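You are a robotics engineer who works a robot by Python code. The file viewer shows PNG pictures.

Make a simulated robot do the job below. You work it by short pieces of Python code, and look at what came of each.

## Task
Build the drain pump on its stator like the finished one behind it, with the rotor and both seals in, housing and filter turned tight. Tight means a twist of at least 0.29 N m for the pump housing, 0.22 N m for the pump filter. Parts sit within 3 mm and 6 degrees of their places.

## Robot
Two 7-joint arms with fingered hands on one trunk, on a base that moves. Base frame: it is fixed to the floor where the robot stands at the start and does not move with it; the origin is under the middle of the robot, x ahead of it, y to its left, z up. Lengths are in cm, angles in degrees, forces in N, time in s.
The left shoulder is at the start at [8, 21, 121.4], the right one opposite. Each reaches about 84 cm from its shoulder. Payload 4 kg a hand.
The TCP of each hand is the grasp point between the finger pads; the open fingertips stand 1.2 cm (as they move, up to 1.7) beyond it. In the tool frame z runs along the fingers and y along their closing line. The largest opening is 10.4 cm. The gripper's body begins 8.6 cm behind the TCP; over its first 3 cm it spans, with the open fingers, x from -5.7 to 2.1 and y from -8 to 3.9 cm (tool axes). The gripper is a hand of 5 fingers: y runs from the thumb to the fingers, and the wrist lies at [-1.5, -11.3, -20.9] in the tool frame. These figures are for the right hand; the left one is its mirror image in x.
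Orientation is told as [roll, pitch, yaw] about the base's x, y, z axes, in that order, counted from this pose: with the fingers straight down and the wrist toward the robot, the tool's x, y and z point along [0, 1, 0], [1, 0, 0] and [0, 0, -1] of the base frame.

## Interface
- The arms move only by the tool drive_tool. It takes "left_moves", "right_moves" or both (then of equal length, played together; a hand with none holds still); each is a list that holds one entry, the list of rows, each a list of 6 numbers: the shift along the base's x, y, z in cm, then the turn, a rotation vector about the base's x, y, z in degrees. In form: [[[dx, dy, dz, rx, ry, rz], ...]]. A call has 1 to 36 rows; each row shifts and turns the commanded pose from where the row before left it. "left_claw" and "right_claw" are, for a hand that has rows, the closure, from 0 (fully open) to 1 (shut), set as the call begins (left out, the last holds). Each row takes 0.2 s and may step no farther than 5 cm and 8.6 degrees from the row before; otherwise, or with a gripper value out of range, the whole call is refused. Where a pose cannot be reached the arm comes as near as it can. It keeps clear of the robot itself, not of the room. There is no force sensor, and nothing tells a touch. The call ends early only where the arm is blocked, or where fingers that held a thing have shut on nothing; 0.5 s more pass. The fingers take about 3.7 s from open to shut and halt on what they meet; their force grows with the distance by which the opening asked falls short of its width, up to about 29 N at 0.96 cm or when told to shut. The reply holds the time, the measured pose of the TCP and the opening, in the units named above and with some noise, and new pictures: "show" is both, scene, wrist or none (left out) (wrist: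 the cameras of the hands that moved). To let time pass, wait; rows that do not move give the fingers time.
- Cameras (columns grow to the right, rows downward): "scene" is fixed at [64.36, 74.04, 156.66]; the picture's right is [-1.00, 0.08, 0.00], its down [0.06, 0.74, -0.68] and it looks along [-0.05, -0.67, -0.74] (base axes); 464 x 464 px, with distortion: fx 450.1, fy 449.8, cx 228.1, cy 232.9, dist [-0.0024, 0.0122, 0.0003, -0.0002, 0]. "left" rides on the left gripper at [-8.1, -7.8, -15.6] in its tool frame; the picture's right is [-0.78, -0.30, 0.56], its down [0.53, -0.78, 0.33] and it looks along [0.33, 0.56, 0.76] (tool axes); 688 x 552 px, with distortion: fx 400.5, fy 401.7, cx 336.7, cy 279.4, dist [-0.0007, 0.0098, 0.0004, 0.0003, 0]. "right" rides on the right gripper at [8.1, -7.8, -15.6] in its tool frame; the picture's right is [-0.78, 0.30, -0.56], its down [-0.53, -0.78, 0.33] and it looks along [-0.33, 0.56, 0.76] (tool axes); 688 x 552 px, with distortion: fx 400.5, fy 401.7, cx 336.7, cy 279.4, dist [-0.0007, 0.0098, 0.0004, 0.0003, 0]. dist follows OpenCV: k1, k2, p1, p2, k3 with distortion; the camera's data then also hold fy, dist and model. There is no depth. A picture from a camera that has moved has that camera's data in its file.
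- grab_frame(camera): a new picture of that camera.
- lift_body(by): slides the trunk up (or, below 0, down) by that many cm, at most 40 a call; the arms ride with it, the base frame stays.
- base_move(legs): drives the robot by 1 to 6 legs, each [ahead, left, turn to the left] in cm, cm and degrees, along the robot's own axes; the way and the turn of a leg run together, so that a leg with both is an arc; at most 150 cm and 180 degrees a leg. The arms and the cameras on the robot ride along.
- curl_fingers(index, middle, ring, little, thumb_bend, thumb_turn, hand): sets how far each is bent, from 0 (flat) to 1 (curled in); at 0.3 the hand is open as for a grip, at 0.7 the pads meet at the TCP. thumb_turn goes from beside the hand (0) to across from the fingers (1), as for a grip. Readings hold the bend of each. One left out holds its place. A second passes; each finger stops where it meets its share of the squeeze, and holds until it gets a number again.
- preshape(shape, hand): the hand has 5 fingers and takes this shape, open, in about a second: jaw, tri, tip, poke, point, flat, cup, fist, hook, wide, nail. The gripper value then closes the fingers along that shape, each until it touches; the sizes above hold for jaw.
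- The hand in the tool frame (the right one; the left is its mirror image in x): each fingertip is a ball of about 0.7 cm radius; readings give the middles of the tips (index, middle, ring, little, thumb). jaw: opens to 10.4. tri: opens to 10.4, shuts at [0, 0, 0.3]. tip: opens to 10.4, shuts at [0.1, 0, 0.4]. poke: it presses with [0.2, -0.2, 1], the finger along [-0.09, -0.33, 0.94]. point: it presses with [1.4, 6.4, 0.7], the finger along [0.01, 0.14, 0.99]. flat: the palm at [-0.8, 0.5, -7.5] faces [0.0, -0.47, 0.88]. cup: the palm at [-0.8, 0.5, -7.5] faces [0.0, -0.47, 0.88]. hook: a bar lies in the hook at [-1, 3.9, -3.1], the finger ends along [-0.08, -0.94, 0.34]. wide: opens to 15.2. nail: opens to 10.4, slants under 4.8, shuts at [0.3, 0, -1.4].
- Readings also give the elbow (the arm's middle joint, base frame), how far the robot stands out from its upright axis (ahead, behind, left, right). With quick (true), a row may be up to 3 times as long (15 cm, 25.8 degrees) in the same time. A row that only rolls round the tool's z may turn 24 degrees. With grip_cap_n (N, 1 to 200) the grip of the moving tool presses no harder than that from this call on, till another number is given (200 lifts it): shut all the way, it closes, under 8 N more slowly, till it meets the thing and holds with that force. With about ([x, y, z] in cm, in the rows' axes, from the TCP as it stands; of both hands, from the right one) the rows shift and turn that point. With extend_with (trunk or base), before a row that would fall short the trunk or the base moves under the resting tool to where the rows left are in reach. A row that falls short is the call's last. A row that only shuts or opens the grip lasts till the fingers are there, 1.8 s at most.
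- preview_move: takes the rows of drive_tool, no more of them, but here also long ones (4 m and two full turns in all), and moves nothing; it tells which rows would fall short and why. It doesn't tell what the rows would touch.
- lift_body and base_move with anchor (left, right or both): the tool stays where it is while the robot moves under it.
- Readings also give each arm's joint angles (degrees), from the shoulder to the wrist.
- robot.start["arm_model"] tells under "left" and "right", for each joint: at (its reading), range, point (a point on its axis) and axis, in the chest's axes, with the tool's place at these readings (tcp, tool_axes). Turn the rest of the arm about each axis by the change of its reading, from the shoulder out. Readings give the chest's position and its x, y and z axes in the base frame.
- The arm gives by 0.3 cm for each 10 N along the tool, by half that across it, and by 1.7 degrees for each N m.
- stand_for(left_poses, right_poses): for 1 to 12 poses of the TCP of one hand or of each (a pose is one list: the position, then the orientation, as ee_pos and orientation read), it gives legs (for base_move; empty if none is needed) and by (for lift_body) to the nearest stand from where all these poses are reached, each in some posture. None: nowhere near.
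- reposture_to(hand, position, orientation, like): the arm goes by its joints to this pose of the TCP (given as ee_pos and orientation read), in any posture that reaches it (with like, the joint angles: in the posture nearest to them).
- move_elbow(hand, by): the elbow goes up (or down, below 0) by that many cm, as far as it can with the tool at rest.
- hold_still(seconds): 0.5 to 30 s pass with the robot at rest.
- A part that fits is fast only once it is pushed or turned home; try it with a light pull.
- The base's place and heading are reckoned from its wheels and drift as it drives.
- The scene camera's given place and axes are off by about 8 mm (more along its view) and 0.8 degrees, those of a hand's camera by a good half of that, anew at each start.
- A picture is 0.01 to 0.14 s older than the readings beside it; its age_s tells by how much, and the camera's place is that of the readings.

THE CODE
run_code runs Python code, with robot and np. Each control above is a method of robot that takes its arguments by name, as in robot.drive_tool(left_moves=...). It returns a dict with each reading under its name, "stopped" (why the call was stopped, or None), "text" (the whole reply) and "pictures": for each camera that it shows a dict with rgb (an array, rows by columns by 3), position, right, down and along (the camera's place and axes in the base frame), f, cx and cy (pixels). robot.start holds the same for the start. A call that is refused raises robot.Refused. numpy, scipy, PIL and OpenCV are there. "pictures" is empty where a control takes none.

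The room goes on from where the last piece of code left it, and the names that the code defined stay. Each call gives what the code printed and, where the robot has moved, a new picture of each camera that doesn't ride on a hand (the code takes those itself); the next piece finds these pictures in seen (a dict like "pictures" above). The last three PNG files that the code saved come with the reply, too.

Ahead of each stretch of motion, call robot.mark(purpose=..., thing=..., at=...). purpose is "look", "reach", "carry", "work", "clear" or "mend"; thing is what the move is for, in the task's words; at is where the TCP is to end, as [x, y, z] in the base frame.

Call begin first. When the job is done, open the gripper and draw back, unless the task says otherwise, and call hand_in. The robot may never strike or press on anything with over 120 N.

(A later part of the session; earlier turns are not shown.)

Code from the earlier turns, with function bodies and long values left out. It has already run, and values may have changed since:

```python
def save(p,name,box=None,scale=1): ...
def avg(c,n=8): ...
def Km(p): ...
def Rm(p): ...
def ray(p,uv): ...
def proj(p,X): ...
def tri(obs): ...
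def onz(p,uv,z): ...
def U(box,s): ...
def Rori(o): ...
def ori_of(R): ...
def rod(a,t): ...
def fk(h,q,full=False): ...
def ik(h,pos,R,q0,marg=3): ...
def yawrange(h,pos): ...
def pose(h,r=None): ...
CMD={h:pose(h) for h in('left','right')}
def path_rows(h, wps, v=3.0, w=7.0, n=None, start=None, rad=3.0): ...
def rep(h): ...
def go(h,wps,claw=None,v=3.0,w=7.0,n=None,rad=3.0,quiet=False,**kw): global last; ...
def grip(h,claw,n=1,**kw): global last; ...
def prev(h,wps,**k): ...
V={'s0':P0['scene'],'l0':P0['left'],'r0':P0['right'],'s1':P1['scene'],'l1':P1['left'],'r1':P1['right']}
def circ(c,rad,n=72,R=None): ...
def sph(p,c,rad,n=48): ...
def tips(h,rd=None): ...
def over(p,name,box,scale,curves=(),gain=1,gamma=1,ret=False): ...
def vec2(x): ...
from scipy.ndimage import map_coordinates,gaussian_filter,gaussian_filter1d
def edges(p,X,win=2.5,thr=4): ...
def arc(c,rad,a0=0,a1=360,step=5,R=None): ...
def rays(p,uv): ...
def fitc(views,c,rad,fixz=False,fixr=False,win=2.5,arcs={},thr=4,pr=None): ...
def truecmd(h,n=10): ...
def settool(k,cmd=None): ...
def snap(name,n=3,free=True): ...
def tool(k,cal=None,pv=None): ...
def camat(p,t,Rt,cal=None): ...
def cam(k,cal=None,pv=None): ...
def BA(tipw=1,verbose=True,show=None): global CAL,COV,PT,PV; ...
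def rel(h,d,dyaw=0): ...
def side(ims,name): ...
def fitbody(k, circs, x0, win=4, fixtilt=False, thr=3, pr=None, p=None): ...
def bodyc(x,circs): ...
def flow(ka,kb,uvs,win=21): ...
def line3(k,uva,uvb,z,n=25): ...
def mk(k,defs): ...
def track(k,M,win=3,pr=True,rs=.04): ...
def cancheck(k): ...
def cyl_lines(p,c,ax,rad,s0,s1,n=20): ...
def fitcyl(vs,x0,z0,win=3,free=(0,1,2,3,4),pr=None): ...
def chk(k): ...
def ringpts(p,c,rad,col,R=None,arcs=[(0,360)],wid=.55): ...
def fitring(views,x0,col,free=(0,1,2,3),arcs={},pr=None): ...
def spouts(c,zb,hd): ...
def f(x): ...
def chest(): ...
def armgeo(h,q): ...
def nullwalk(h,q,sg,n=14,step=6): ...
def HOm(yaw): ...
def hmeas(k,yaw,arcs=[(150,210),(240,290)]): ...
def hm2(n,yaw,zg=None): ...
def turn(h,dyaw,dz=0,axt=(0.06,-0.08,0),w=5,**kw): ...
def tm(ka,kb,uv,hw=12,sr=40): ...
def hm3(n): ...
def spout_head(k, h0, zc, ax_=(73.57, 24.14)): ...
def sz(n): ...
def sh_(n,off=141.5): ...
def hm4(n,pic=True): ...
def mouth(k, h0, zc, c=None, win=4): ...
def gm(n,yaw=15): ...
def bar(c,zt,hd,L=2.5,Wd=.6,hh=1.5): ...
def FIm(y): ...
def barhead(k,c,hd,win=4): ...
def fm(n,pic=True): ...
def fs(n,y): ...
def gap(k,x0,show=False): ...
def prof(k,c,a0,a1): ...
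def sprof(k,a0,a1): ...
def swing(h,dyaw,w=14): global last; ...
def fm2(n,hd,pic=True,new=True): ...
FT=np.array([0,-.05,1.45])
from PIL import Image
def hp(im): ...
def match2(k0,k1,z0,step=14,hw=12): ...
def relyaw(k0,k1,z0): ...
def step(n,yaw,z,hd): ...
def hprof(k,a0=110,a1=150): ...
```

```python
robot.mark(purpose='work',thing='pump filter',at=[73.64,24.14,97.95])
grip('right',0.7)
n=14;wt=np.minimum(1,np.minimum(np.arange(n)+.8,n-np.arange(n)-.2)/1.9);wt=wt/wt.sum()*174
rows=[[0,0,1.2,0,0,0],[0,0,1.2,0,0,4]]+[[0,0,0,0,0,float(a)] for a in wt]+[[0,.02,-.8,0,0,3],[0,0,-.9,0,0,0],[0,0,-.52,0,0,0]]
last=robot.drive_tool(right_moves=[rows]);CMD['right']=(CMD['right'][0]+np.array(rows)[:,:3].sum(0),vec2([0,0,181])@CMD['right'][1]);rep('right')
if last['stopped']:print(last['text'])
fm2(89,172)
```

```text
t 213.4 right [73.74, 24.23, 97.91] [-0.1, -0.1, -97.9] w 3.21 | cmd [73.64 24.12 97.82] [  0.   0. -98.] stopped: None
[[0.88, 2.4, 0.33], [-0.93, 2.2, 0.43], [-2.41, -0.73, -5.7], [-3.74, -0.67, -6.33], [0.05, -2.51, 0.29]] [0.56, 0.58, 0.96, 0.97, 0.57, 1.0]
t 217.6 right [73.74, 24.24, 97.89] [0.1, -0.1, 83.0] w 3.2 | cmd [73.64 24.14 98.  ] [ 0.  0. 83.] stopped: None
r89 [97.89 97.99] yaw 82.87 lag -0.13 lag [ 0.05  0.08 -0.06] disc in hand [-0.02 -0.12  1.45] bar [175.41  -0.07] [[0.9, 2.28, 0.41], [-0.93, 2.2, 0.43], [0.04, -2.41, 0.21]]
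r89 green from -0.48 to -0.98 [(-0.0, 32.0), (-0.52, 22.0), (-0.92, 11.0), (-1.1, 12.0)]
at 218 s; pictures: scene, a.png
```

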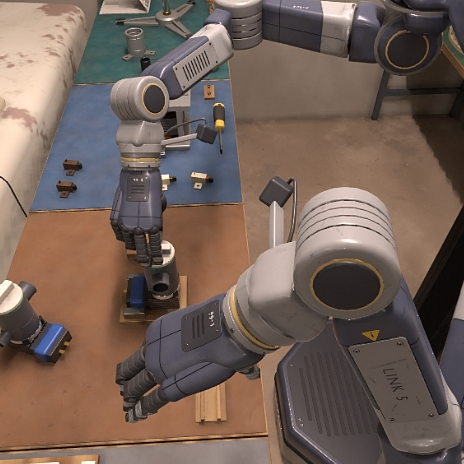

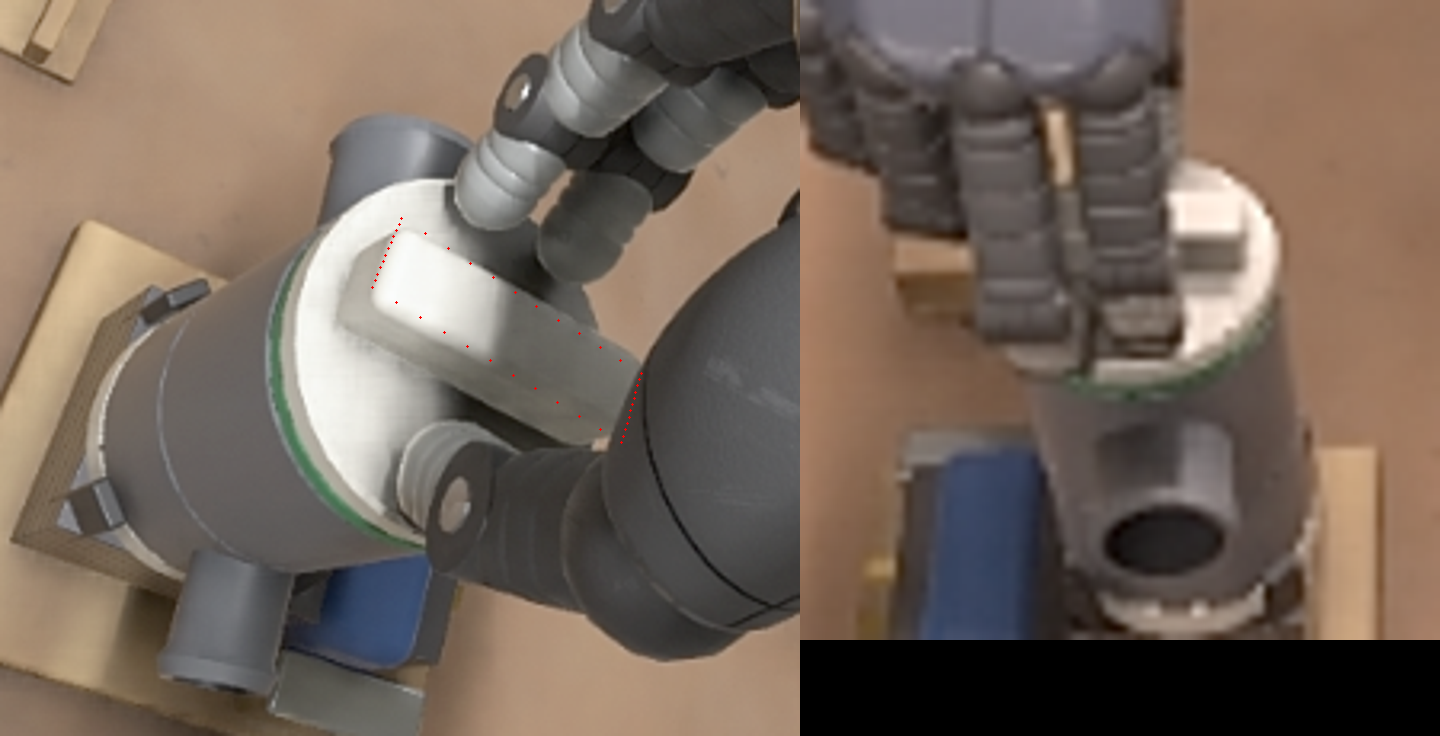

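```python
CY={89:83};YY={89:83.}
grip('right',1.0,grip_cap_n=28)
def step(n,yaw,z,hd,xy=(73.66,24.14),w=4):
    go('right',[([*xy,z],[0,0,yaw])],w=w)
    fm2(n,hd,pic=False);CY[n]=yaw
    a=relyaw('r%d'%(n-1),'r%d'%n,82.);b=relyaw('r%d'%n,'r%d'%(n-1),82.);YY[n]=YY[n-1]+(a-b)/2
    print({i:round(float(YY[i]-CY[i]),2) for i in YY})
    print(mouth('s%d'%n,91,93.15,[73.59,24.14],2),last['right_bend'],last['right_joint angles'],last["right joints allow a turn about the tool's z of"]);sprof('s%d'%n,70,130)
    side([over(cam('r%d'%i),None,(255,270,415,420),3,[],gamma=.7,ret=True) for i in (n-1,n)]+[over(cam('s%d'%n),None,(120,220,195,310),5,[],gamma=.7,ret=True)],'a.png')
step(90,55,97.93,147)
t,R=tool('r79');gap('r79',t+R@FT);t,R=tool('r89');gap('r89',t+R@FT)
```

```text
t 219.7 right [73.71, 24.28, 97.91] [0.2, -0.1, 83.0] w 0.64 | cmd [73.64 24.14 98.  ] [ 0.  0. 83.] stopped: None
[[0.87, 0.94, 0.49], [-1.11, 0.96, 0.36], [-2.49, -0.68, -6.36], [-3.61, -0.69, -6.83], [-0.02, -1.24, 0.18]] [0.68, 0.68, 1.0, 1.0, 0.65, 1.0]
t 222.0 right [73.62, 24.27, 97.91] [-0.1, -0.2, 55.1] w 0.6 | cmd [73.66 24.14 97.93] [ 0.  0. 55.] stopped: None
r90 [97.91 97.91] yaw 55.11 lag 0.11 lag [ 0.01  0.16 -0.02] disc in hand [-0.1  -0.08  1.45] bar [146.62   0.11] [[0.78, 0.89, 0.37], [-1.11, 0.96, 0.36], [-0.02, -1.39, 0.08]]
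r90 green from -0.70 to -1.14 [(-0.2, 23.0), (-0.72, 16.0), (-1.08, 5.0), (-1.3, 6.0)]
r89 r90 103 med 0.43 [ 0.02  0.    0.04 -0.18 -0.06  0.31 -0.  ] dyaw -27.458
r90 r89 178 med 0.19 [-0.15  0.02 -0.02  0.19 -0.39 -0.23 -0.01] dyaw 27.534
{89: 0.0, 90: 0.5}
(array([92.4, 93.2,  1.3]), np.float64(0.11)) [0.68, 0.69, 1.0, 1.0, 0.65, 1.0] [23.1, 97.8, -103.2, 86.0, 93.2, -40.5, 9.0] [160.0, -100.0]
s90 [(96.92, 18.0), (96.56, -15.0), (96.02, -12.0)]
r79 green from -0.54 to -1.14 [(-0.0, 31.0), (-0.5, 25.0), (-0.8, 5.0), (-1.12, 11.0), (-1.32, 11.0)]
r89 green from -0.50 to -0.98 [(-0.0, 32.0), (-0.52, 22.0), (-0.92, 11.0), (-1.12, 12.0)]
at 222 s; pictures: scene, a.png
```

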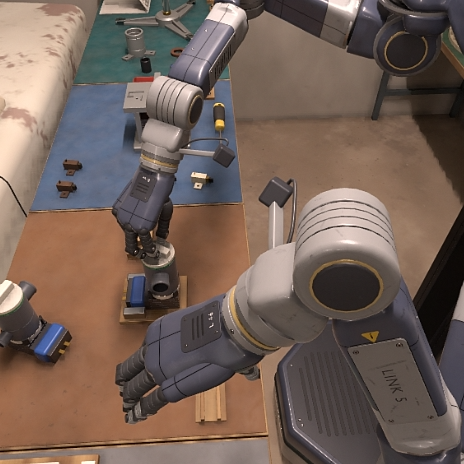

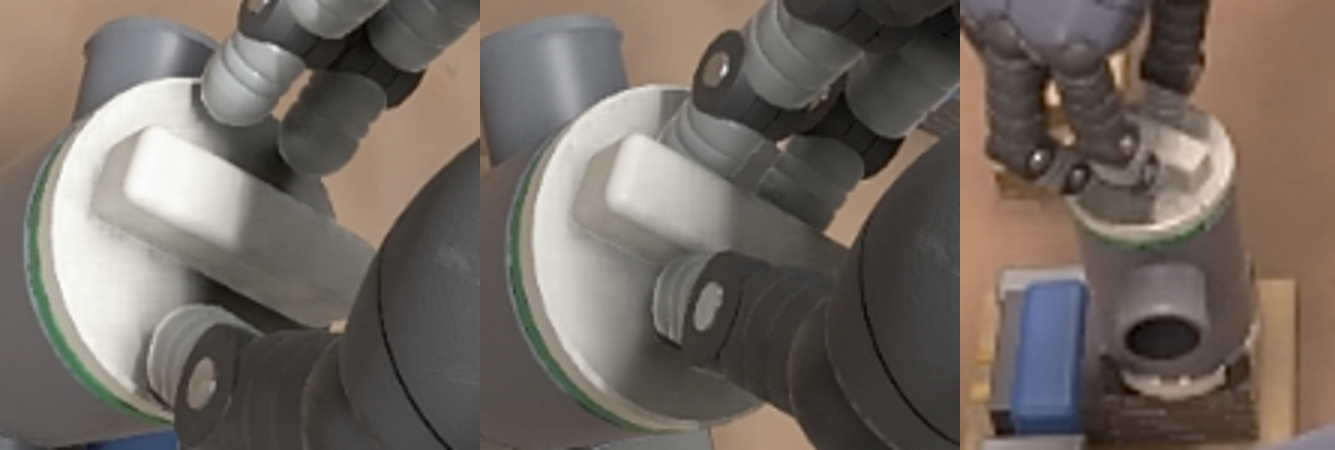

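```python
step(91,30,97.9,122)
```

```text
t 223.9 right [73.85, 24.31, 98.04] [-0.1, -0.2, 30.2] w 0.55 | cmd [73.66 24.14 97.9 ] [ 0.  0. 30.] stopped: None
r91 [98.04 97.98] yaw 30.14 lag 0.14 lag [0.18 0.16 0.11] disc in hand [-0.05 -0.22  1.45] bar [123.82   0.01] [[0.82, 0.87, 0.43], [-0.52, 1.0, 0.29], [-0.08, -1.37, 0.14]]
r91 green from -0.52 to -0.92 [(0.3, 4.0), (-0.0, 26.0), (-0.52, 19.0), (-0.9, 11.0), (-1.08, 7.0)]
r90 r91 126 med 0.24 [-0.06 -0.12 -0.13  0.1  -0.17  0.43 -0.01] dyaw -24.538
r91 r90 202 med 0.18 [ 0.03  0.08  0.11 -0.04  0.06 -0.41 -0.01] dyaw 24.560
{89: 0.0, 90: 0.5, 91: 0.95}
(array([92.34, 93.19,  1.29]), np.float64(0.1)) [0.69, 0.68, 1.0, 1.0, 0.64, 1.0] [18.1, 104.1, -109.2, 91.7, 72.1, -45.1, 56.4] [140.0, -130.0]
s91 [(97.5, 3.0), (96.88, 16.0), (96.54, -15.0), (96.0, -11.0)]
at 224 s; pictures: scene, a.png
```

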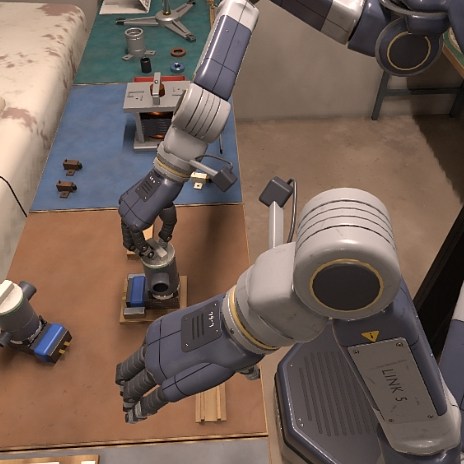

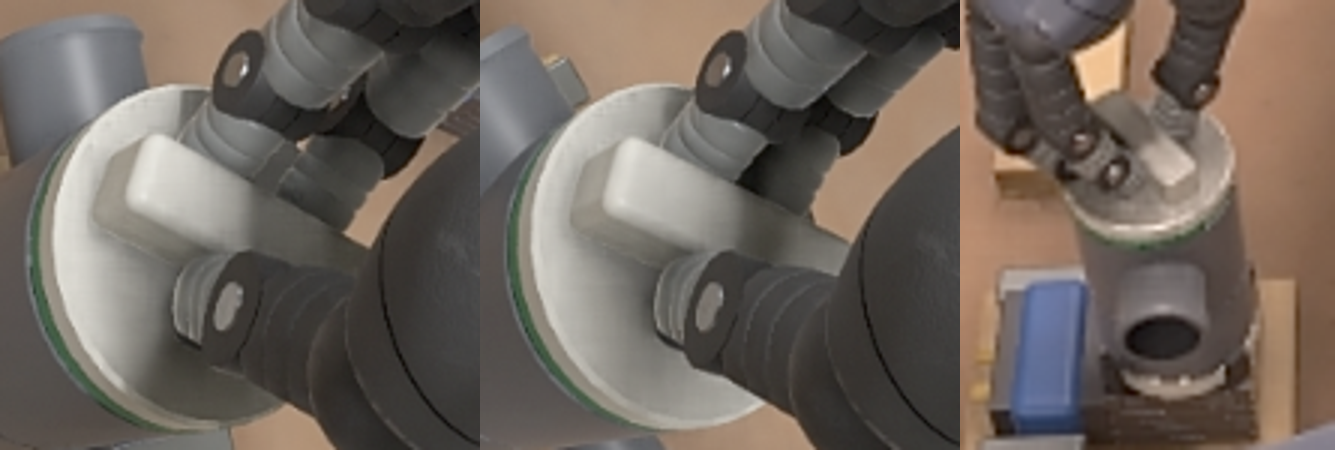

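```python
step(92,10,97.88,104,xy=(73.66,24.17),w=3.5)
```

```text
t 225.7 right [73.79, 24.17, 97.92] [-0.1, -0.1, 10.0] w 0.54 | cmd [73.66 24.17 97.88] [ 0.  0. 10.] stopped: None
r92 [97.92 97.93] yaw 9.98 lag -0.02 lag [ 0.17 -0.06  0.04] disc in hand [-0.02 -0.12  1.45] bar [112.01  -0.05] [[0.94, 0.81, 0.36], [-0.76, 0.91, 0.31], [0.1, -1.41, 0.32]]
r92 green from -0.62 to -1.06 [(0.22, 4.0), (-0.16, 14.0), (-0.64, 12.0), (-1.22, 3.0)]
r91 r92 165 med 0.15 [ 0.09  0.1   0.07  0.1   0.2  -0.47  0.01] dyaw -20.635
r92 r91 242 med 0.14 [-0.08 -0.09 -0.06 -0.12 -0.19  0.46  0.01] dyaw 20.624
{89: 0.0, 90: 0.5, 91: 0.95, 92: 0.33}
(array([92.28, 93.18,  1.29]), np.float64(0.1)) [0.68, 0.69, 1.0, 1.0, 0.65, 1.0] [12.0, 105.2, -110.2, 91.8, 66.0, -58.8, 82.1] [120.0, -150.0]
s92 [(96.86, 12.0), (96.5, -11.0), (96.0, -11.0)]
at 226 s; pictures: scene, a.png
```

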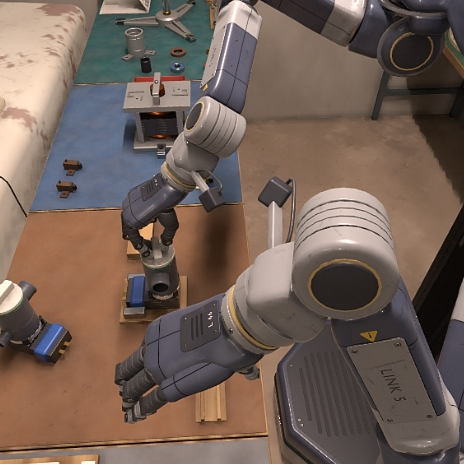

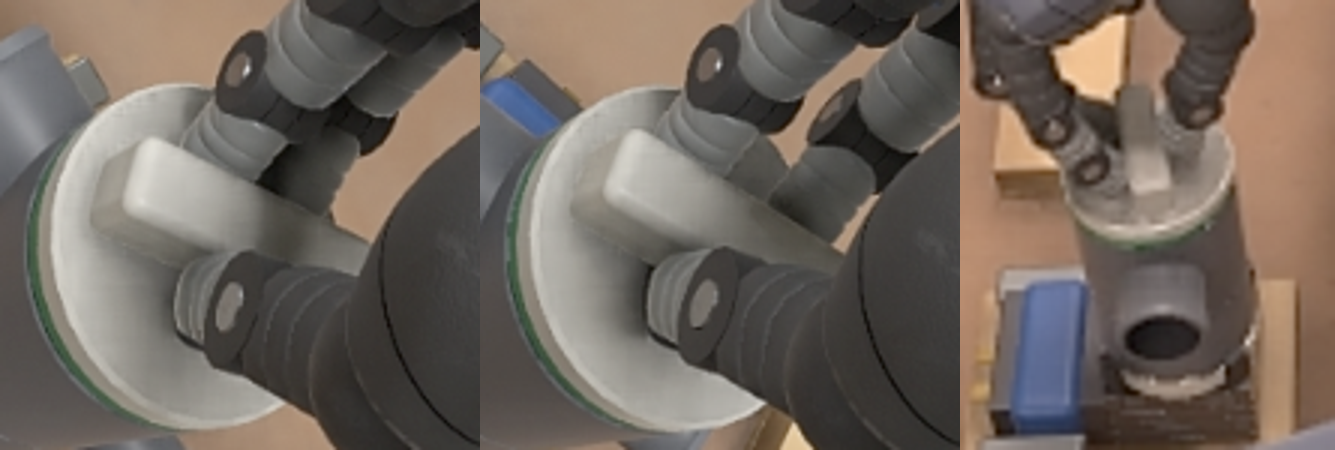

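```python
step(93,-5,97.86,87,xy=(73.68,24.17),w=3)
```

```text
t 227.3 right [73.78, 24.22, 97.97] [-0.2, -0.1, -5.0] w 0.54 | cmd [73.68 24.17 97.86] [ 0.  0. -5.] stopped: None
r93 [97.97 97.91] yaw -5.04 lag -0.04 lag [0.18 0.04 0.08] disc in hand [-0.11 -0.2   1.45] bar [96.14 -0.04] [[0.86, 0.73, 0.3], [-0.53, 0.96, 0.29], [-0.24, -1.38, 0.27]]
r93 green from -0.50 to -0.90 [(0.3, 8.0), (-0.0, 18.0), (-0.52, 20.0), (-0.86, 7.0), (-1.04, 6.0)]
r92 r93 219 med 0.19 [-0.08 -0.09 -0.01 -0.13 -0.13  0.28 -0.01] dyaw -14.737
r93 r92 276 med 0.15 [ 0.07  0.1   0.01  0.1   0.1  -0.29 -0.01] dyaw 14.729
{89: 0.0, 90: 0.5, 91: 0.95, 92: 0.33, 93: 0.59}
(array([92.26, 93.18,  1.29]), np.float64(0.1)) [0.7, 0.67, 1.0, 1.0, 0.65, 1.0] [6.1, 105.4, -111.4, 88.8, 67.1, -69.2, 96.1] [100.0, -160.0]
s93 [(96.84, 13.0), (96.48, -10.0), (95.98, -10.0)]
at 227 s; pictures: scene, a.png
```

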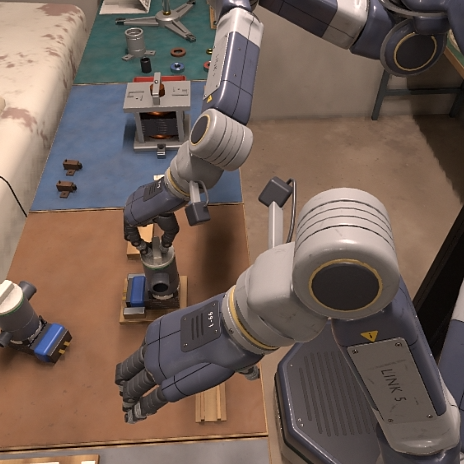

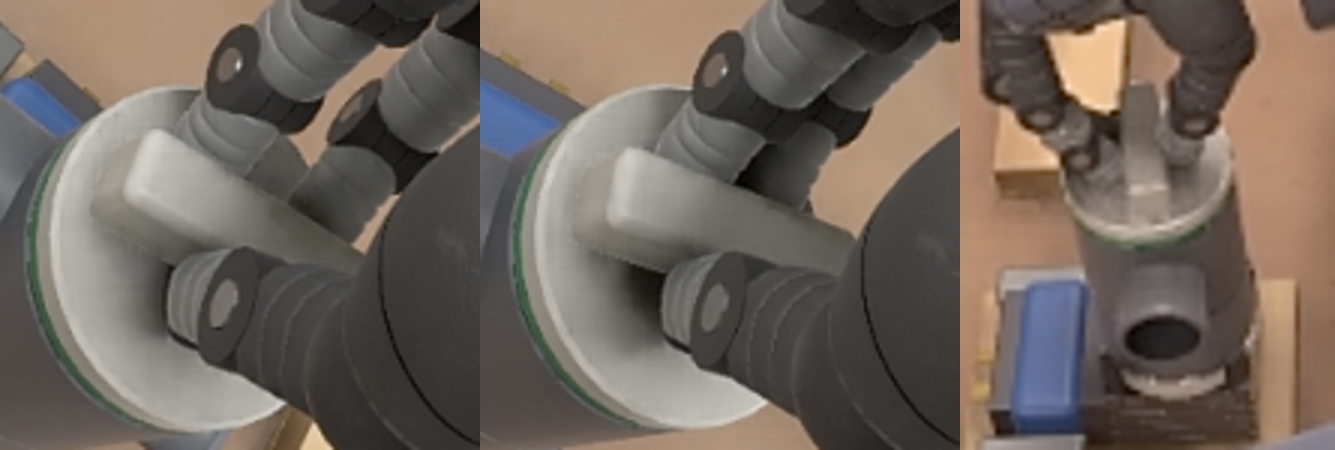

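```python
step(94,-20,97.86,93,xy=(73.68,24.17),w=3)
```

```text
t 229.0 right [73.89, 24.44, 97.96] [-0.1, -0.2, -19.4] w 0.54 | cmd [73.68 24.17 97.86] [  0.   0. -20.] stopped: None
r94 [97.96 97.98] yaw -19.40 lag 0.60 lag [0.24 0.25 0.11] disc in hand [-0.08 -0.04  1.45] bar [95.19 -0.05] [[0.47, 0.61, 0.46], [-0.84, 1.17, 0.42], [-0.52, -1.35, 0.17]]
r94 green from -0.06 to -0.70 [(0.1, 6.0), (-0.26, 6.0)]
r93 r94 240 med 0.28 [ 0.03 -0.02 -0.02 -0.03  0.05 -0.28  0.  ] dyaw -14.644
r94 r93 291 med 0.23 [-0.04  0.05  0.03 -0.05 -0.07  0.25  0.  ] dyaw 14.619
{89: 0.0, 90: 0.5, 91: 0.95, 92: 0.33, 93: 0.59, 94: 0.96}
(array([91.78, 93.17,  1.27]), np.float64(0.1)) [0.7, 0.66, 1.0, 1.0, 0.65, 1.0] [0.6, 104.4, -111.7, 83.7, 69.8, -78.8, 107.1] [90.0, -180.0]
s94 [(96.84, 13.0), (96.46, -7.0), (95.98, -10.0)]
at 229 s; pictures: scene, a.png
```

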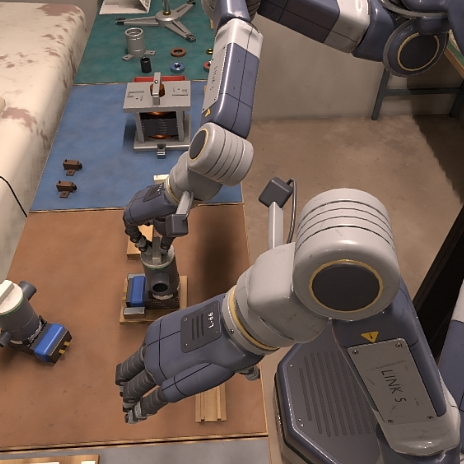

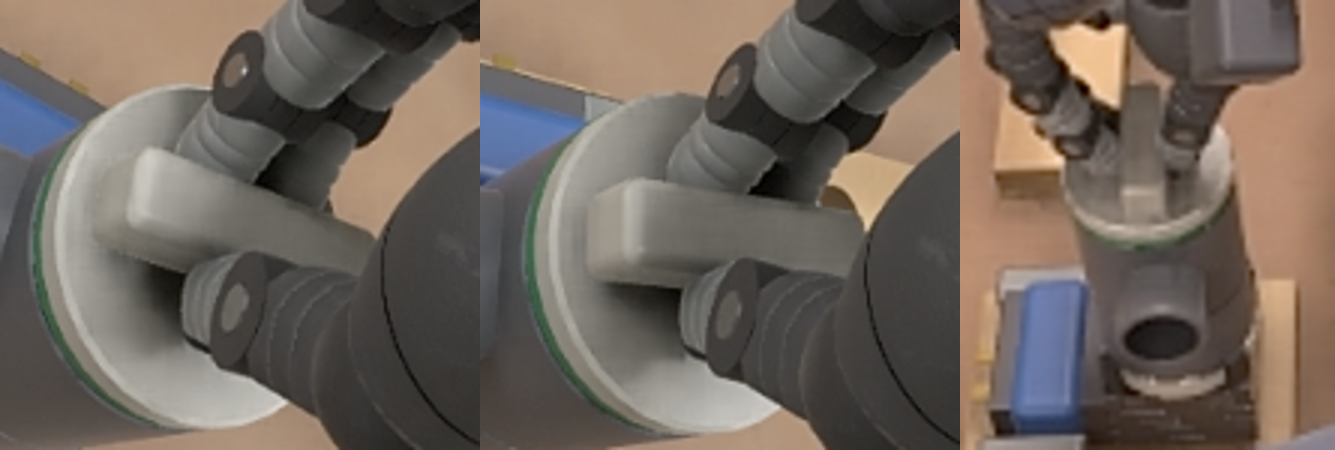

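```python
for i in range(44,76):
    k='r%d'%i
    if k in V:
        rd=V[k]['rd'];print(k,rd['time_s'],rd['right_ee_pos'],rd['right_orientation'],rd['right_gripper_width'],rd['right_shape'],np.array(rd['right_fingertips'])[[0,1,4]].tolist())
ims=[]
for n,hd in[(92,100),(93,95),(94,92)]:
    k='r%d'%n;t,R=tool(k);y=ori_of(R)[2]
    x=fitc([k],t+R@FT,2.905,fixz=True,fixr=True,arcs={k:[(y+40,y+175,3),(y-60,y-40,3)]},win=2);print(x)
    ims.append(over(cam(k),None,(265,285,390,385),4,[np.concatenate(bar(x[:2],x[2]+1.5,hd,2.38)),np.concatenate(bar(x[:2],x[2],hd,2.38))],gamma=.8,ret=True))
side(ims,'a.png')
side([over(cam('s%d'%i),None,(135,228,183,275),8,[],gamma=.7,ret=True) for i in (81,92,93,94)],'b.png')
```

```text
r44 89.8 [73.64, 24.16, 93.89] [0.2, -0.3, -107.7] 4.4 tri [[0.78, 3.12, 0.4], [-0.85, 3.09, 0.41], [-0.13, -3.41, 0.35]]
r45 91.2 [73.31, 24.03, 93.89] [0.1, -0.3, -88.6] 4.38 tri [[0.65, 3.08, 0.38], [-0.85, 2.93, 0.43], [0.26, -3.38, 0.35]]
r46 92.9 [73.48, 23.99, 94.03] [-0.1, -0.2, -58.4] 4.37 tri [[0.82, 3.06, 0.37], [-0.85, 2.93, 0.43], [-0.02, -3.45, 0.23]]
r47 95.5 [73.63, 24.17, 94.28] [-0.2, -0.5, 19.8] 4.36 tri [[0.82, 3.06, 0.37], [-0.85, 2.93, 0.43], [-0.12, -3.42, 0.38]]
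r48 99.0 [73.72, 24.18, 94.92] [-0.2, -0.2, -33.2] 7.31 tri [[0.96, 4.43, 0.44], [-0.87, 4.37, 0.38], [-0.08, -4.47, 0.28]]
r49 101.2 [73.77, 24.14, 94.9] [-0.2, -0.1, -33.1] 4.39 tri [[0.85, 3.12, 0.44], [-0.98, 3.15, 0.46], [0.02, -3.32, 0.33]]
r50 104.3 [73.82, 24.15, 95.44] [0.2, -0.2, 49.8] 4.33 tri [[0.85, 3.12, 0.44], [-0.73, 3.1, 0.41], [0.02, -3.32, 0.33]]
r51 105.9 [73.57, 24.02, 95.59] [0.3, -0.1, 49.7] 4.36 tri [[0.85, 3.12, 0.44], [-0.78, 2.99, 0.42], [0.08, -3.34, 0.37]]
r52 109.3 [73.63, 24.1, 95.9] [0.1, -0.3, 144.8] 4.36 tri [[0.85, 3.12, 0.44], [-0.78, 2.99, 0.42], [0.08, -3.34, 0.37]]
r53 110.7 [73.58, 24.37, 94.96] [-0.2, 0.0, 144.8] 4.32 tri [[0.85, 3.12, 0.44], [-0.82, 3.08, 0.35], [0.08, -3.34, 0.37]]
r54 116.4 [73.51, 24.04, 94.64] [0.3, -0.5, -31.9] 4.27 tri [[0.85, 3.12, 0.44], [-0.85, 3.03, 0.4], [0.08, -3.34, 0.37]]
r55 117.9 [73.49, 24.08, 94.62] [0.1, -0.4, -47.7] 4.27 tri [[1.11, 3.08, 0.37], [-0.94, 3.16, 0.45], [0.01, -3.35, 0.31]]
r56 119.1 [73.66, 24.09, 94.69] [0.3, -0.3, -55.1] 4.28 tri [[0.92, 3.04, 0.42], [-0.78, 3.09, 0.39], [-0.27, -3.28, 0.21]]
r57 120.6 [73.4, 24.07, 94.37] [0.1, -0.3, -56.1] 7.33 tri [[0.95, 4.23, 0.37], [-0.8, 4.27, 0.44], [0.05, -4.38, 0.33]]
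r58 124.8 [65.95, 43.94, 86.27] [0.3, 0.0, 19.6] 7.28 tri [[0.95, 4.23, 0.37], [-0.86, 4.4, 0.38], [0.05, -4.38, 0.33]]
r59 127.5 [66.03, 44.29, 84.09] [0.3, 0.0, 19.6] 5.23 tri [[0.81, 3.37, 0.43], [-0.9, 3.29, 0.34], [-0.02, -3.49, 0.35]]
r60 131.6 [73.63, 24.27, 97.42] [0.1, 0.0, 15.0] 5.17 tri [[0.85, 3.3, 0.36], [-0.9, 3.29, 0.34], [-0.02, -3.49, 0.35]]
r61 133.2 [73.59, 23.99, 96.23] [0.4, 0.2, 15.1] 5.18 tri [[0.85, 3.3, 0.36], [-0.9, 3.29, 0.34], [-0.02, -3.49, 0.35]]
r62 134.7 [73.61, 23.99, 95.91] [0.2, 0.4, 14.9] 6.69 tri [[0.92, 4.13, 0.43], [-0.85, 3.99, 0.43], [0.03, -4.09, 0.33]]
r63 137.6 [78.79, 36.13, 90.1] [0.0, -0.3, 54.0] 6.13 tri [[0.81, 3.84, 0.4], [-0.87, 3.75, 0.46], [0.0, -3.92, 0.23]]
r64 140.6 [78.95, 36.07, 87.95] [0.1, -0.2, 54.0] 3.41 tri [[1.12, 3.08, 0.46], [-1.03, 1.42, 0.08], [-0.26, -2.39, 0.26]]
r65 142.1 [78.95, 36.08, 87.86] [0.1, -0.2, 54.0] 7.28 tri [[0.94, 4.39, 0.39], [-0.92, 4.29, 0.33], [0.02, -4.41, 0.27]]
r66 145.1 [79.18, 36.41, 86.67] [0.1, -0.2, 54.0] 4.89 tri [[0.91, 2.96, 0.46], [-0.94, 2.9, 0.41], [0.03, -3.54, 0.27]]
r67 148.7 [73.54, 24.25, 101.69] [0.1, -0.3, 88.8] 4.88 tri [[0.91, 2.96, 0.46], [-0.94, 2.9, 0.41], [0.03, -3.54, 0.27]]
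r68 150.6 [73.77, 24.23, 99.73] [1.1, -0.2, 88.9] 4.88 tri [[0.91, 2.96, 0.46], [-0.94, 2.9, 0.41], [0.03, -3.54, 0.27]]
r69 151.9 [73.77, 24.32, 97.45] [1.1, -0.3, 88.8] 4.88 tri [[0.9, 3.15, 0.38], [-0.96, 3.03, 0.4], [0.03, -3.54, 0.27]]
r70 155.0 [73.79, 23.97, 97.35] [1.2, -0.2, -1.1] 4.84 tri [[0.92, 2.98, 0.4], [-0.93, 2.93, 0.33], [-0.03, -3.57, 0.3]]
r71 158.1 [73.44, 24.0, 97.35] [1.5, -0.5, -99.0] 4.86 tri [[0.92, 2.98, 0.4], [-0.93, 2.93, 0.33], [-0.05, -3.54, 0.34]]
r72 158.8 [73.5, 23.95, 97.47] [1.5, -0.3, -99.2] 4.86 tri [[0.92, 2.98, 0.4], [-0.93, 2.93, 0.33], [-0.05, -3.54, 0.34]]
r73 164.0 [73.59, 24.18, 97.35] [0.3, -0.3, 140.1] 7.64 tri [[0.92, 4.5, 0.42], [-0.89, 4.5, 0.42], [0.02, -4.6, 0.37]]
r74 172.8 [73.55, 23.86, 97.02] [0.2, -0.3, -98.5] 4.94 tri [[0.89, 3.04, 0.4], [-0.78, 2.99, 0.47], [0.03, -3.55, 0.28]]
r75 179.0 [73.6, 24.06, 98.08] [0.2, -0.5, 129.9] 6.53 tri [[0.9, 3.93, 0.38], [-0.8, 3.89, 0.38], [0.02, -4.15, 0.26]]
[73.72 24.07 96.47  2.9 ]
[73.65 24.11 96.49  2.9 ]
[73.86 24.36 96.52  2.9 ]
at 229 s; pictures: a.png, b.png
```

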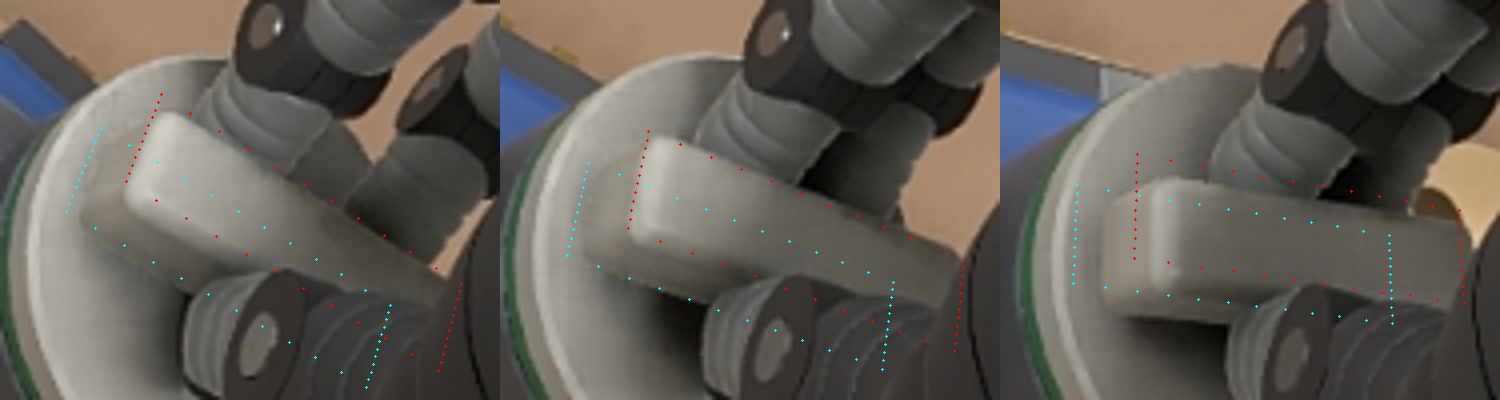

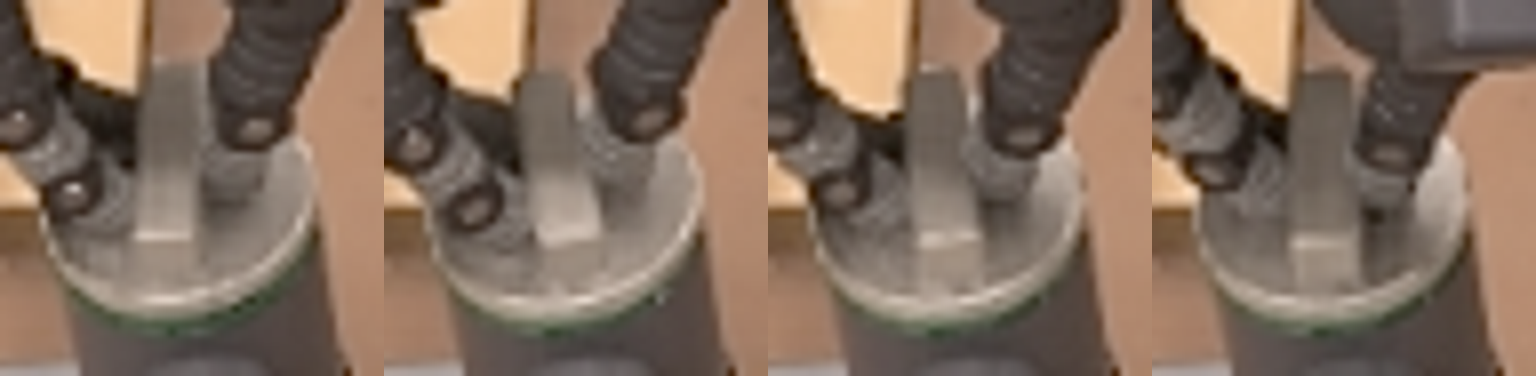

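```python
for a,b in[('r54','r55'),('r55','r56'),('r56','r57')]:relyaw(a,b,82.);relyaw(b,a,82.)
step(95,-30,97.88,90,xy=(73.7,24.19),w=2.5)
side([over(cam('s%d'%i),None,(135,228,183,275),8,[],gamma=.7,ret=True) for i in (93,94,95)],'b.png')
```

```text
r54 r55 213 med 0.24 [-0.02  0.04 -0.05  0.04 -0.16 -0.59 -0.  ] dyaw -16.379
r55 r54 239 med 0.17 [ 0.02 -0.01  0.05 -0.11  0.17  0.57 -0.  ] dyaw 16.355
r55 r56 348 med 0.20 [-0.03 -0.05 -0.01 -0.09  0.2   0.38 -0.  ] dyaw -7.060
r56 r55 397 med 0.20 [ 0.03  0.05  0.01  0.09 -0.2  -0.37 -0.  ] dyaw 7.061
r56 r57 470 med 0.14 [ 0.01 -0.01 -0.    0.03  0.06 -0.57  0.  ] dyaw -1.563
r57 r56 514 med 0.13 [-0.02  0.01  0.   -0.04 -0.06  0.57  0.  ] dyaw 1.564
t 230.7 right [73.94, 24.41, 97.97] [0.0, -0.2, -29.2] w 0.53 | cmd [73.7  24.19 97.88] [  0.   0. -30.] stopped: None
r95 [97.97 97.97] yaw -29.16 lag 0.84 lag [0.3  0.18 0.09] disc in hand [-0.09 -0.07  1.45] bar [91.08  0.15] [[0.63, 0.55, 0.29], [-0.79, 1.32, 0.33], [-0.61, -1.24, 0.22]]
r95 green from -0.04 to -0.64 [(0.14, 6.0), (-0.02, 6.0), (-0.2, 7.0)]
r94 r95 278 med 0.29 [ 0.01 -0.01  0.01  0.    0.04  0.03  0.  ] dyaw -9.729
r95 r94 326 med 0.25 [-0.    0.01 -0.    0.02 -0.01 -0.01  0.  ] dyaw 9.741
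{89: 0.0, 90: 0.5, 91: 0.95, 92: 0.33, 93: 0.59, 94: 0.96, 95: 1.23}
(array([91.24, 93.16,  1.27]), np.float64(0.11)) [0.71, 0.65, 1.0, 1.0, 0.65, 1.0] [-3.0, 104.0, -112.5, 79.3, 72.9, -84.2, 113.6] [80.0, -190.0]
s95 [(97.28, -3.0), (96.82, 12.0), (96.44, -4.0), (96.0, -10.0)]
at 231 s; pictures: scene, a.png, b.png
```

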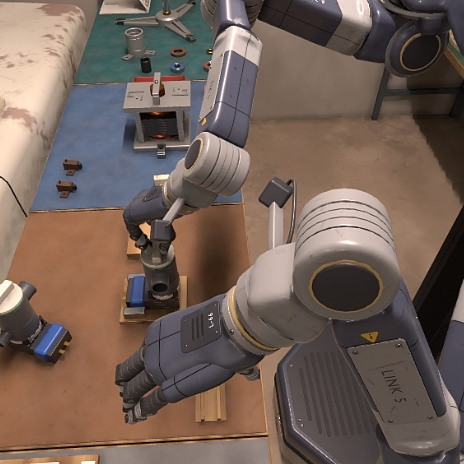

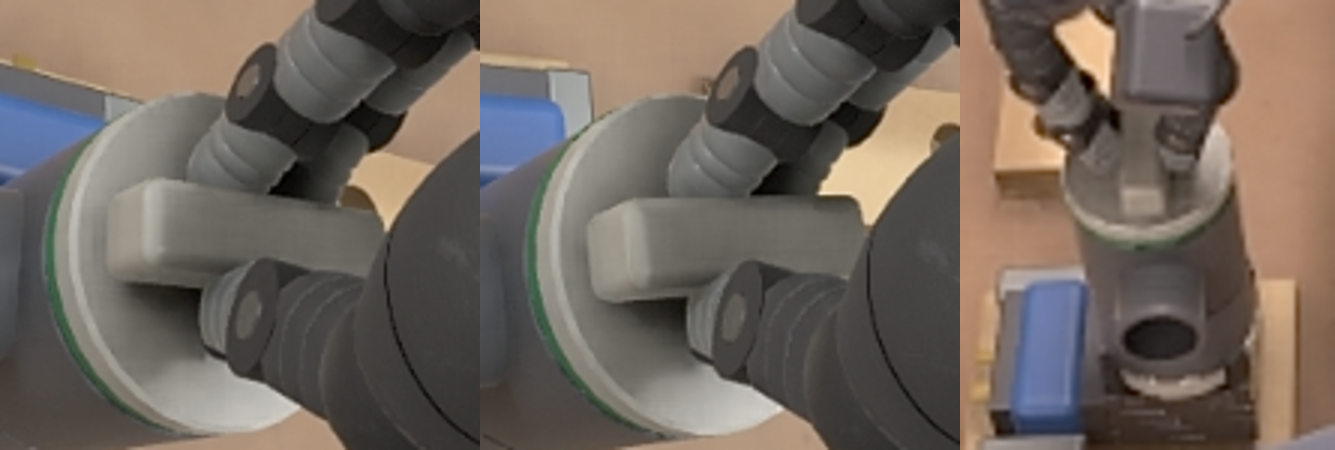

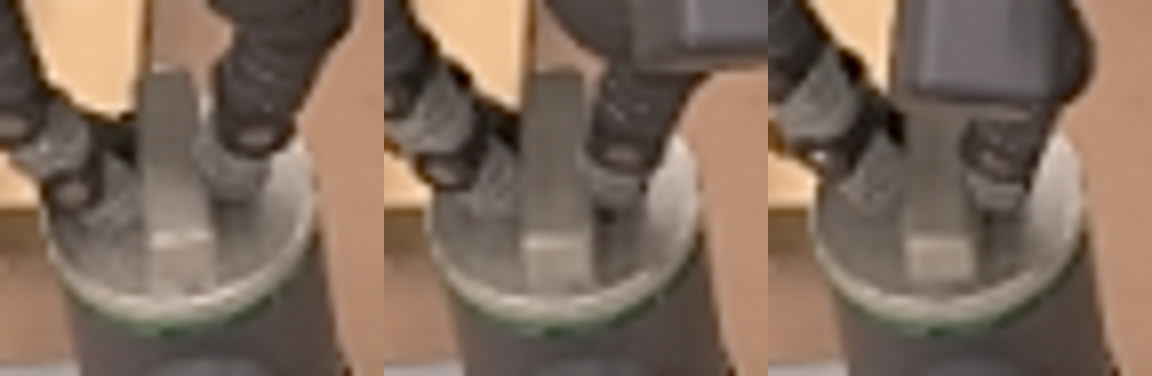

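```python
robot.mark(purpose='clear',thing='pump filter',at=[62,8,110])
grip('right',0.62)
fm2(96,90)
relyaw('r95','r96',82.);relyaw('r96','r95',82.)
print(mouth('s96',91,93.15,[73.59,24.14],2));sprof('s96',70,130)
side([over(cam('s%d'%i),None,(135,228,183,275),8,[],gamma=.7,ret=True) for i in (94,95,96)],'b.png')
```

```text
t 232.2 right [73.57, 24.27, 98.08] [-0.2, 0.1, -30.0] w 4.0 | cmd [73.7  24.19 97.88] [  0.   0. -30.] stopped: None
[[0.82, 2.72, 0.37], [-0.81, 2.66, 0.34], [-2.44, -0.62, -5.62], [-3.51, -0.79, -6.4], [-0.01, -2.81, 0.28]] [0.55, 0.55, 0.96, 0.97, 0.55, 1.0]
r96 [98.08 97.94] yaw -29.98 lag 0.02 lag [-0.03  0.09  0.13] disc in hand [-0.08 -0.01  1.45] bar [92.1   0.17] [[0.82, 2.72, 0.37], [-0.81, 2.66, 0.34], [-0.01, -2.81, 0.28]]
r96 green from -0.42 to -0.90 [(0.32, 9.0), (0.06, 6.0), (-0.48, 13.0), (-0.94, 3.0)]
r95 r96 421 med 0.18 [ 0.13 -0.05  0.    0.13  0.02 -0.07  0.  ] dyaw -0.890
r96 r95 455 med 0.17 [-0.13  0.06 -0.   -0.13 -0.03  0.07  0.  ] dyaw 0.889
(array([91.59, 93.16,  1.27]), np.float64(0.11))
s96 [(96.84, 12.0), (96.46, -3.0), (96.0, -11.0)]
at 232 s; pictures: scene, a.png, b.png
```

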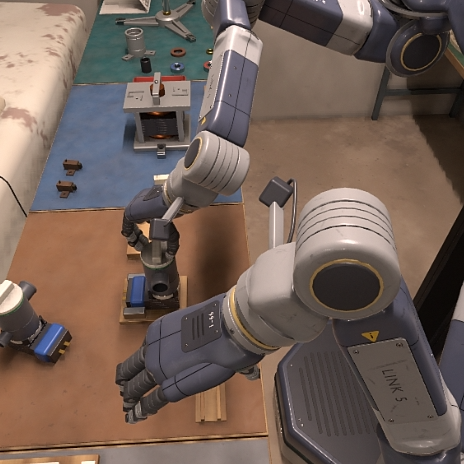

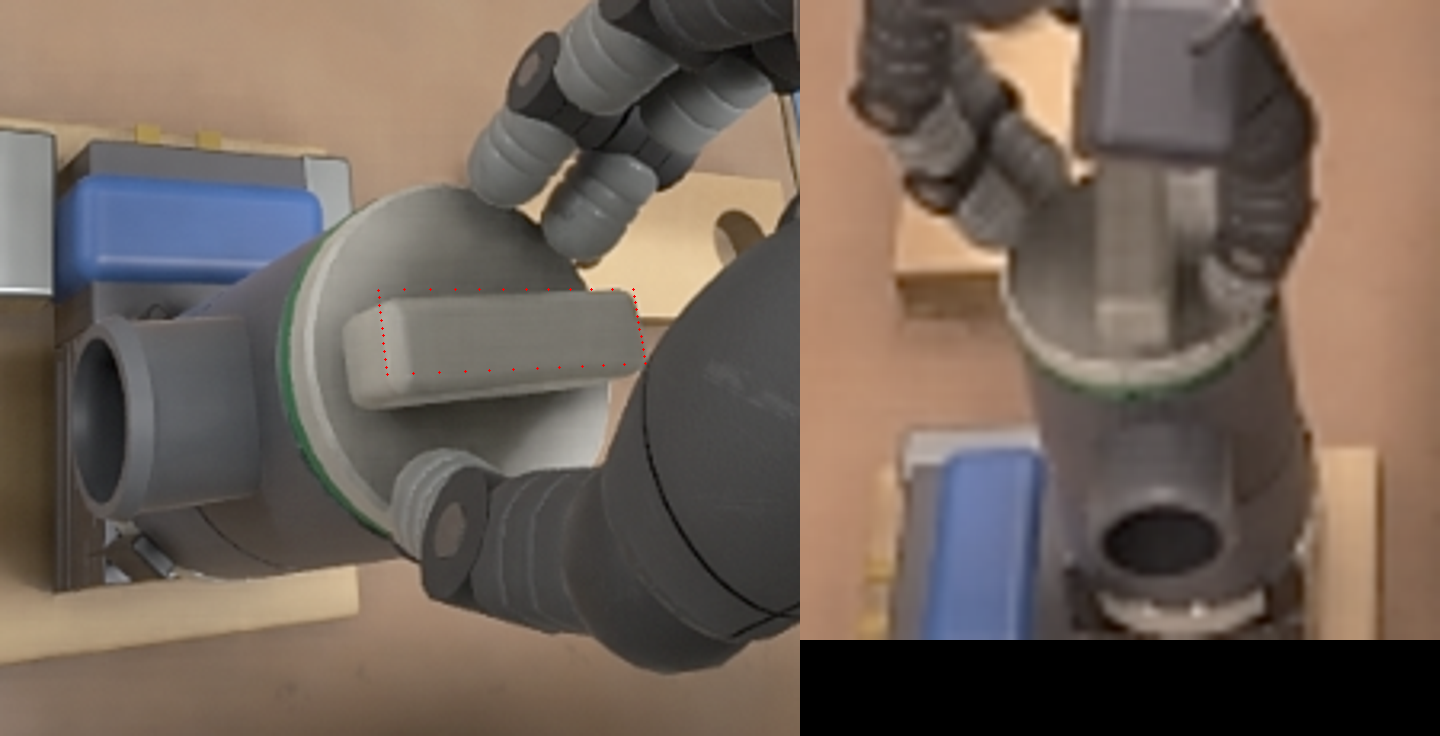

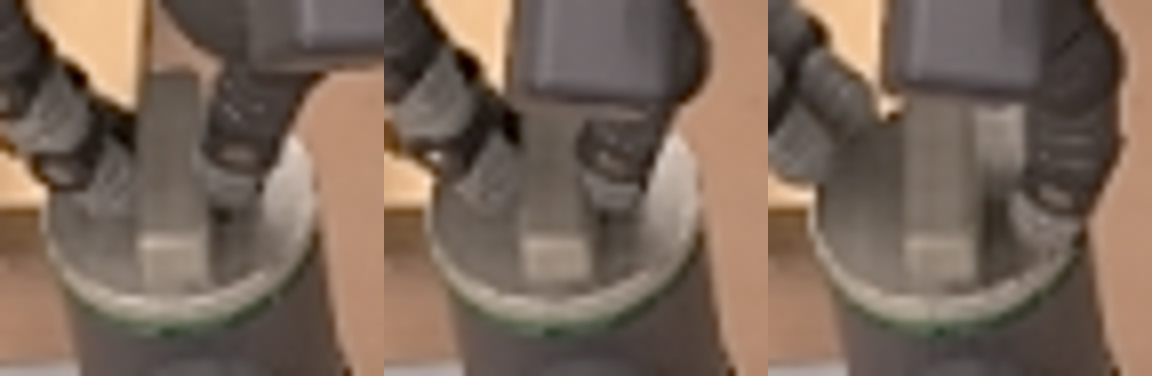

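```python
go('right',[([73.7,24.19,103.5],[0,0,-30]),([62,10,110],[0,0,10])],claw=0.0,v=2.5,w=6)
snap('r97',n=8);snap('s97',n=12)
print(last['text'])
Image.fromarray(V['r97']['rgb']).resize((1376,1104),Image.BICUBIC).save('a.png')
side([over(cam('s97'),None,(0,215,200,375),6,[],gamma=.75,ret=True)],'b.png')
k0=[k for k in V if k[0]=='s'][0];print(k0)
Image.fromarray(np.hstack([V[k0]['rgb'],V['s97']['rgb']])).resize((1856,928),Image.BICUBIC).save('c.png')
print(mouth('s97',91,93.15,[73.59,24.14],2))
```

```text
t 235.6 right [61.98, 10.14, 110.28] [-0.1, 0.1, 10.2] w 9.77 | cmd [ 62.  10. 110.] [ 0.  0. 10.] stopped: None
time_s: 235.6
left_ee_pos: [67.08, 53.44, 111.55]
left_orientation: [-0.1, 0.2, 0.1]
left_gripper_width: 10.38
left_shape: jaw
left_bend: [0.3, 0.3, 0.3, 0.3, 0.3, 0.97]
left_fingertips: [[-0.6, 5.77, 0.3], [1.04, 5.95, 0.42], [2.81, 6.02, -0.02], [4.29, 5.8, -1.86], [0.02, -5.89, 0.23]]
left_joint angles: [52.6, 63.6, -32.8, 110.2, 51.0, -115.4, 17.8]
left_elbow: [44.1, 64.29, 106.33]
right_ee_pos: [61.98, 10.14, 110.28]
right_orientation: [-0.1, 0.1, 10.2]
right_gripper_width: 9.77
right_shape: tri
right_bend: [0.3, 0.3, 0.95, 0.96, 0.35, 0.97]
right_fingertips: [[0.88, 5.88, 0.34], [-0.78, 5.86, 0.41], [-2.5, -0.71, -5.44], [-3.59, -0.91, -6.27], [-0.03, -5.96, 0.06]]
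right_joint angles: [49.2, 100.4, -68.5, 124.1, 76.7, -86.9, 66.3]
right_elbow: [47.05, -22.56, 125.96]
right joints allow a turn about the tool's z of: [0.0, -170.0]
trunk travel left (down, up): [-58.8, 25.2]
robot x, y, heading: [21.11, 22.24, 0.0]
stands out: [53.6, 27.0, 49.7, 51.0]
chest position: [21.26, 21.96, 121.39]
chest axes: [[1.0, 0.0008, -0.0024], [-0.0008, 1.0, -0.0003], [0.0024, 0.0003, 1.0]]
s0
(array([91.79, 93.21,  1.3 ]), np.float64(0.11))
at 238 s; pictures: scene, a.png, b.png, c.png
```

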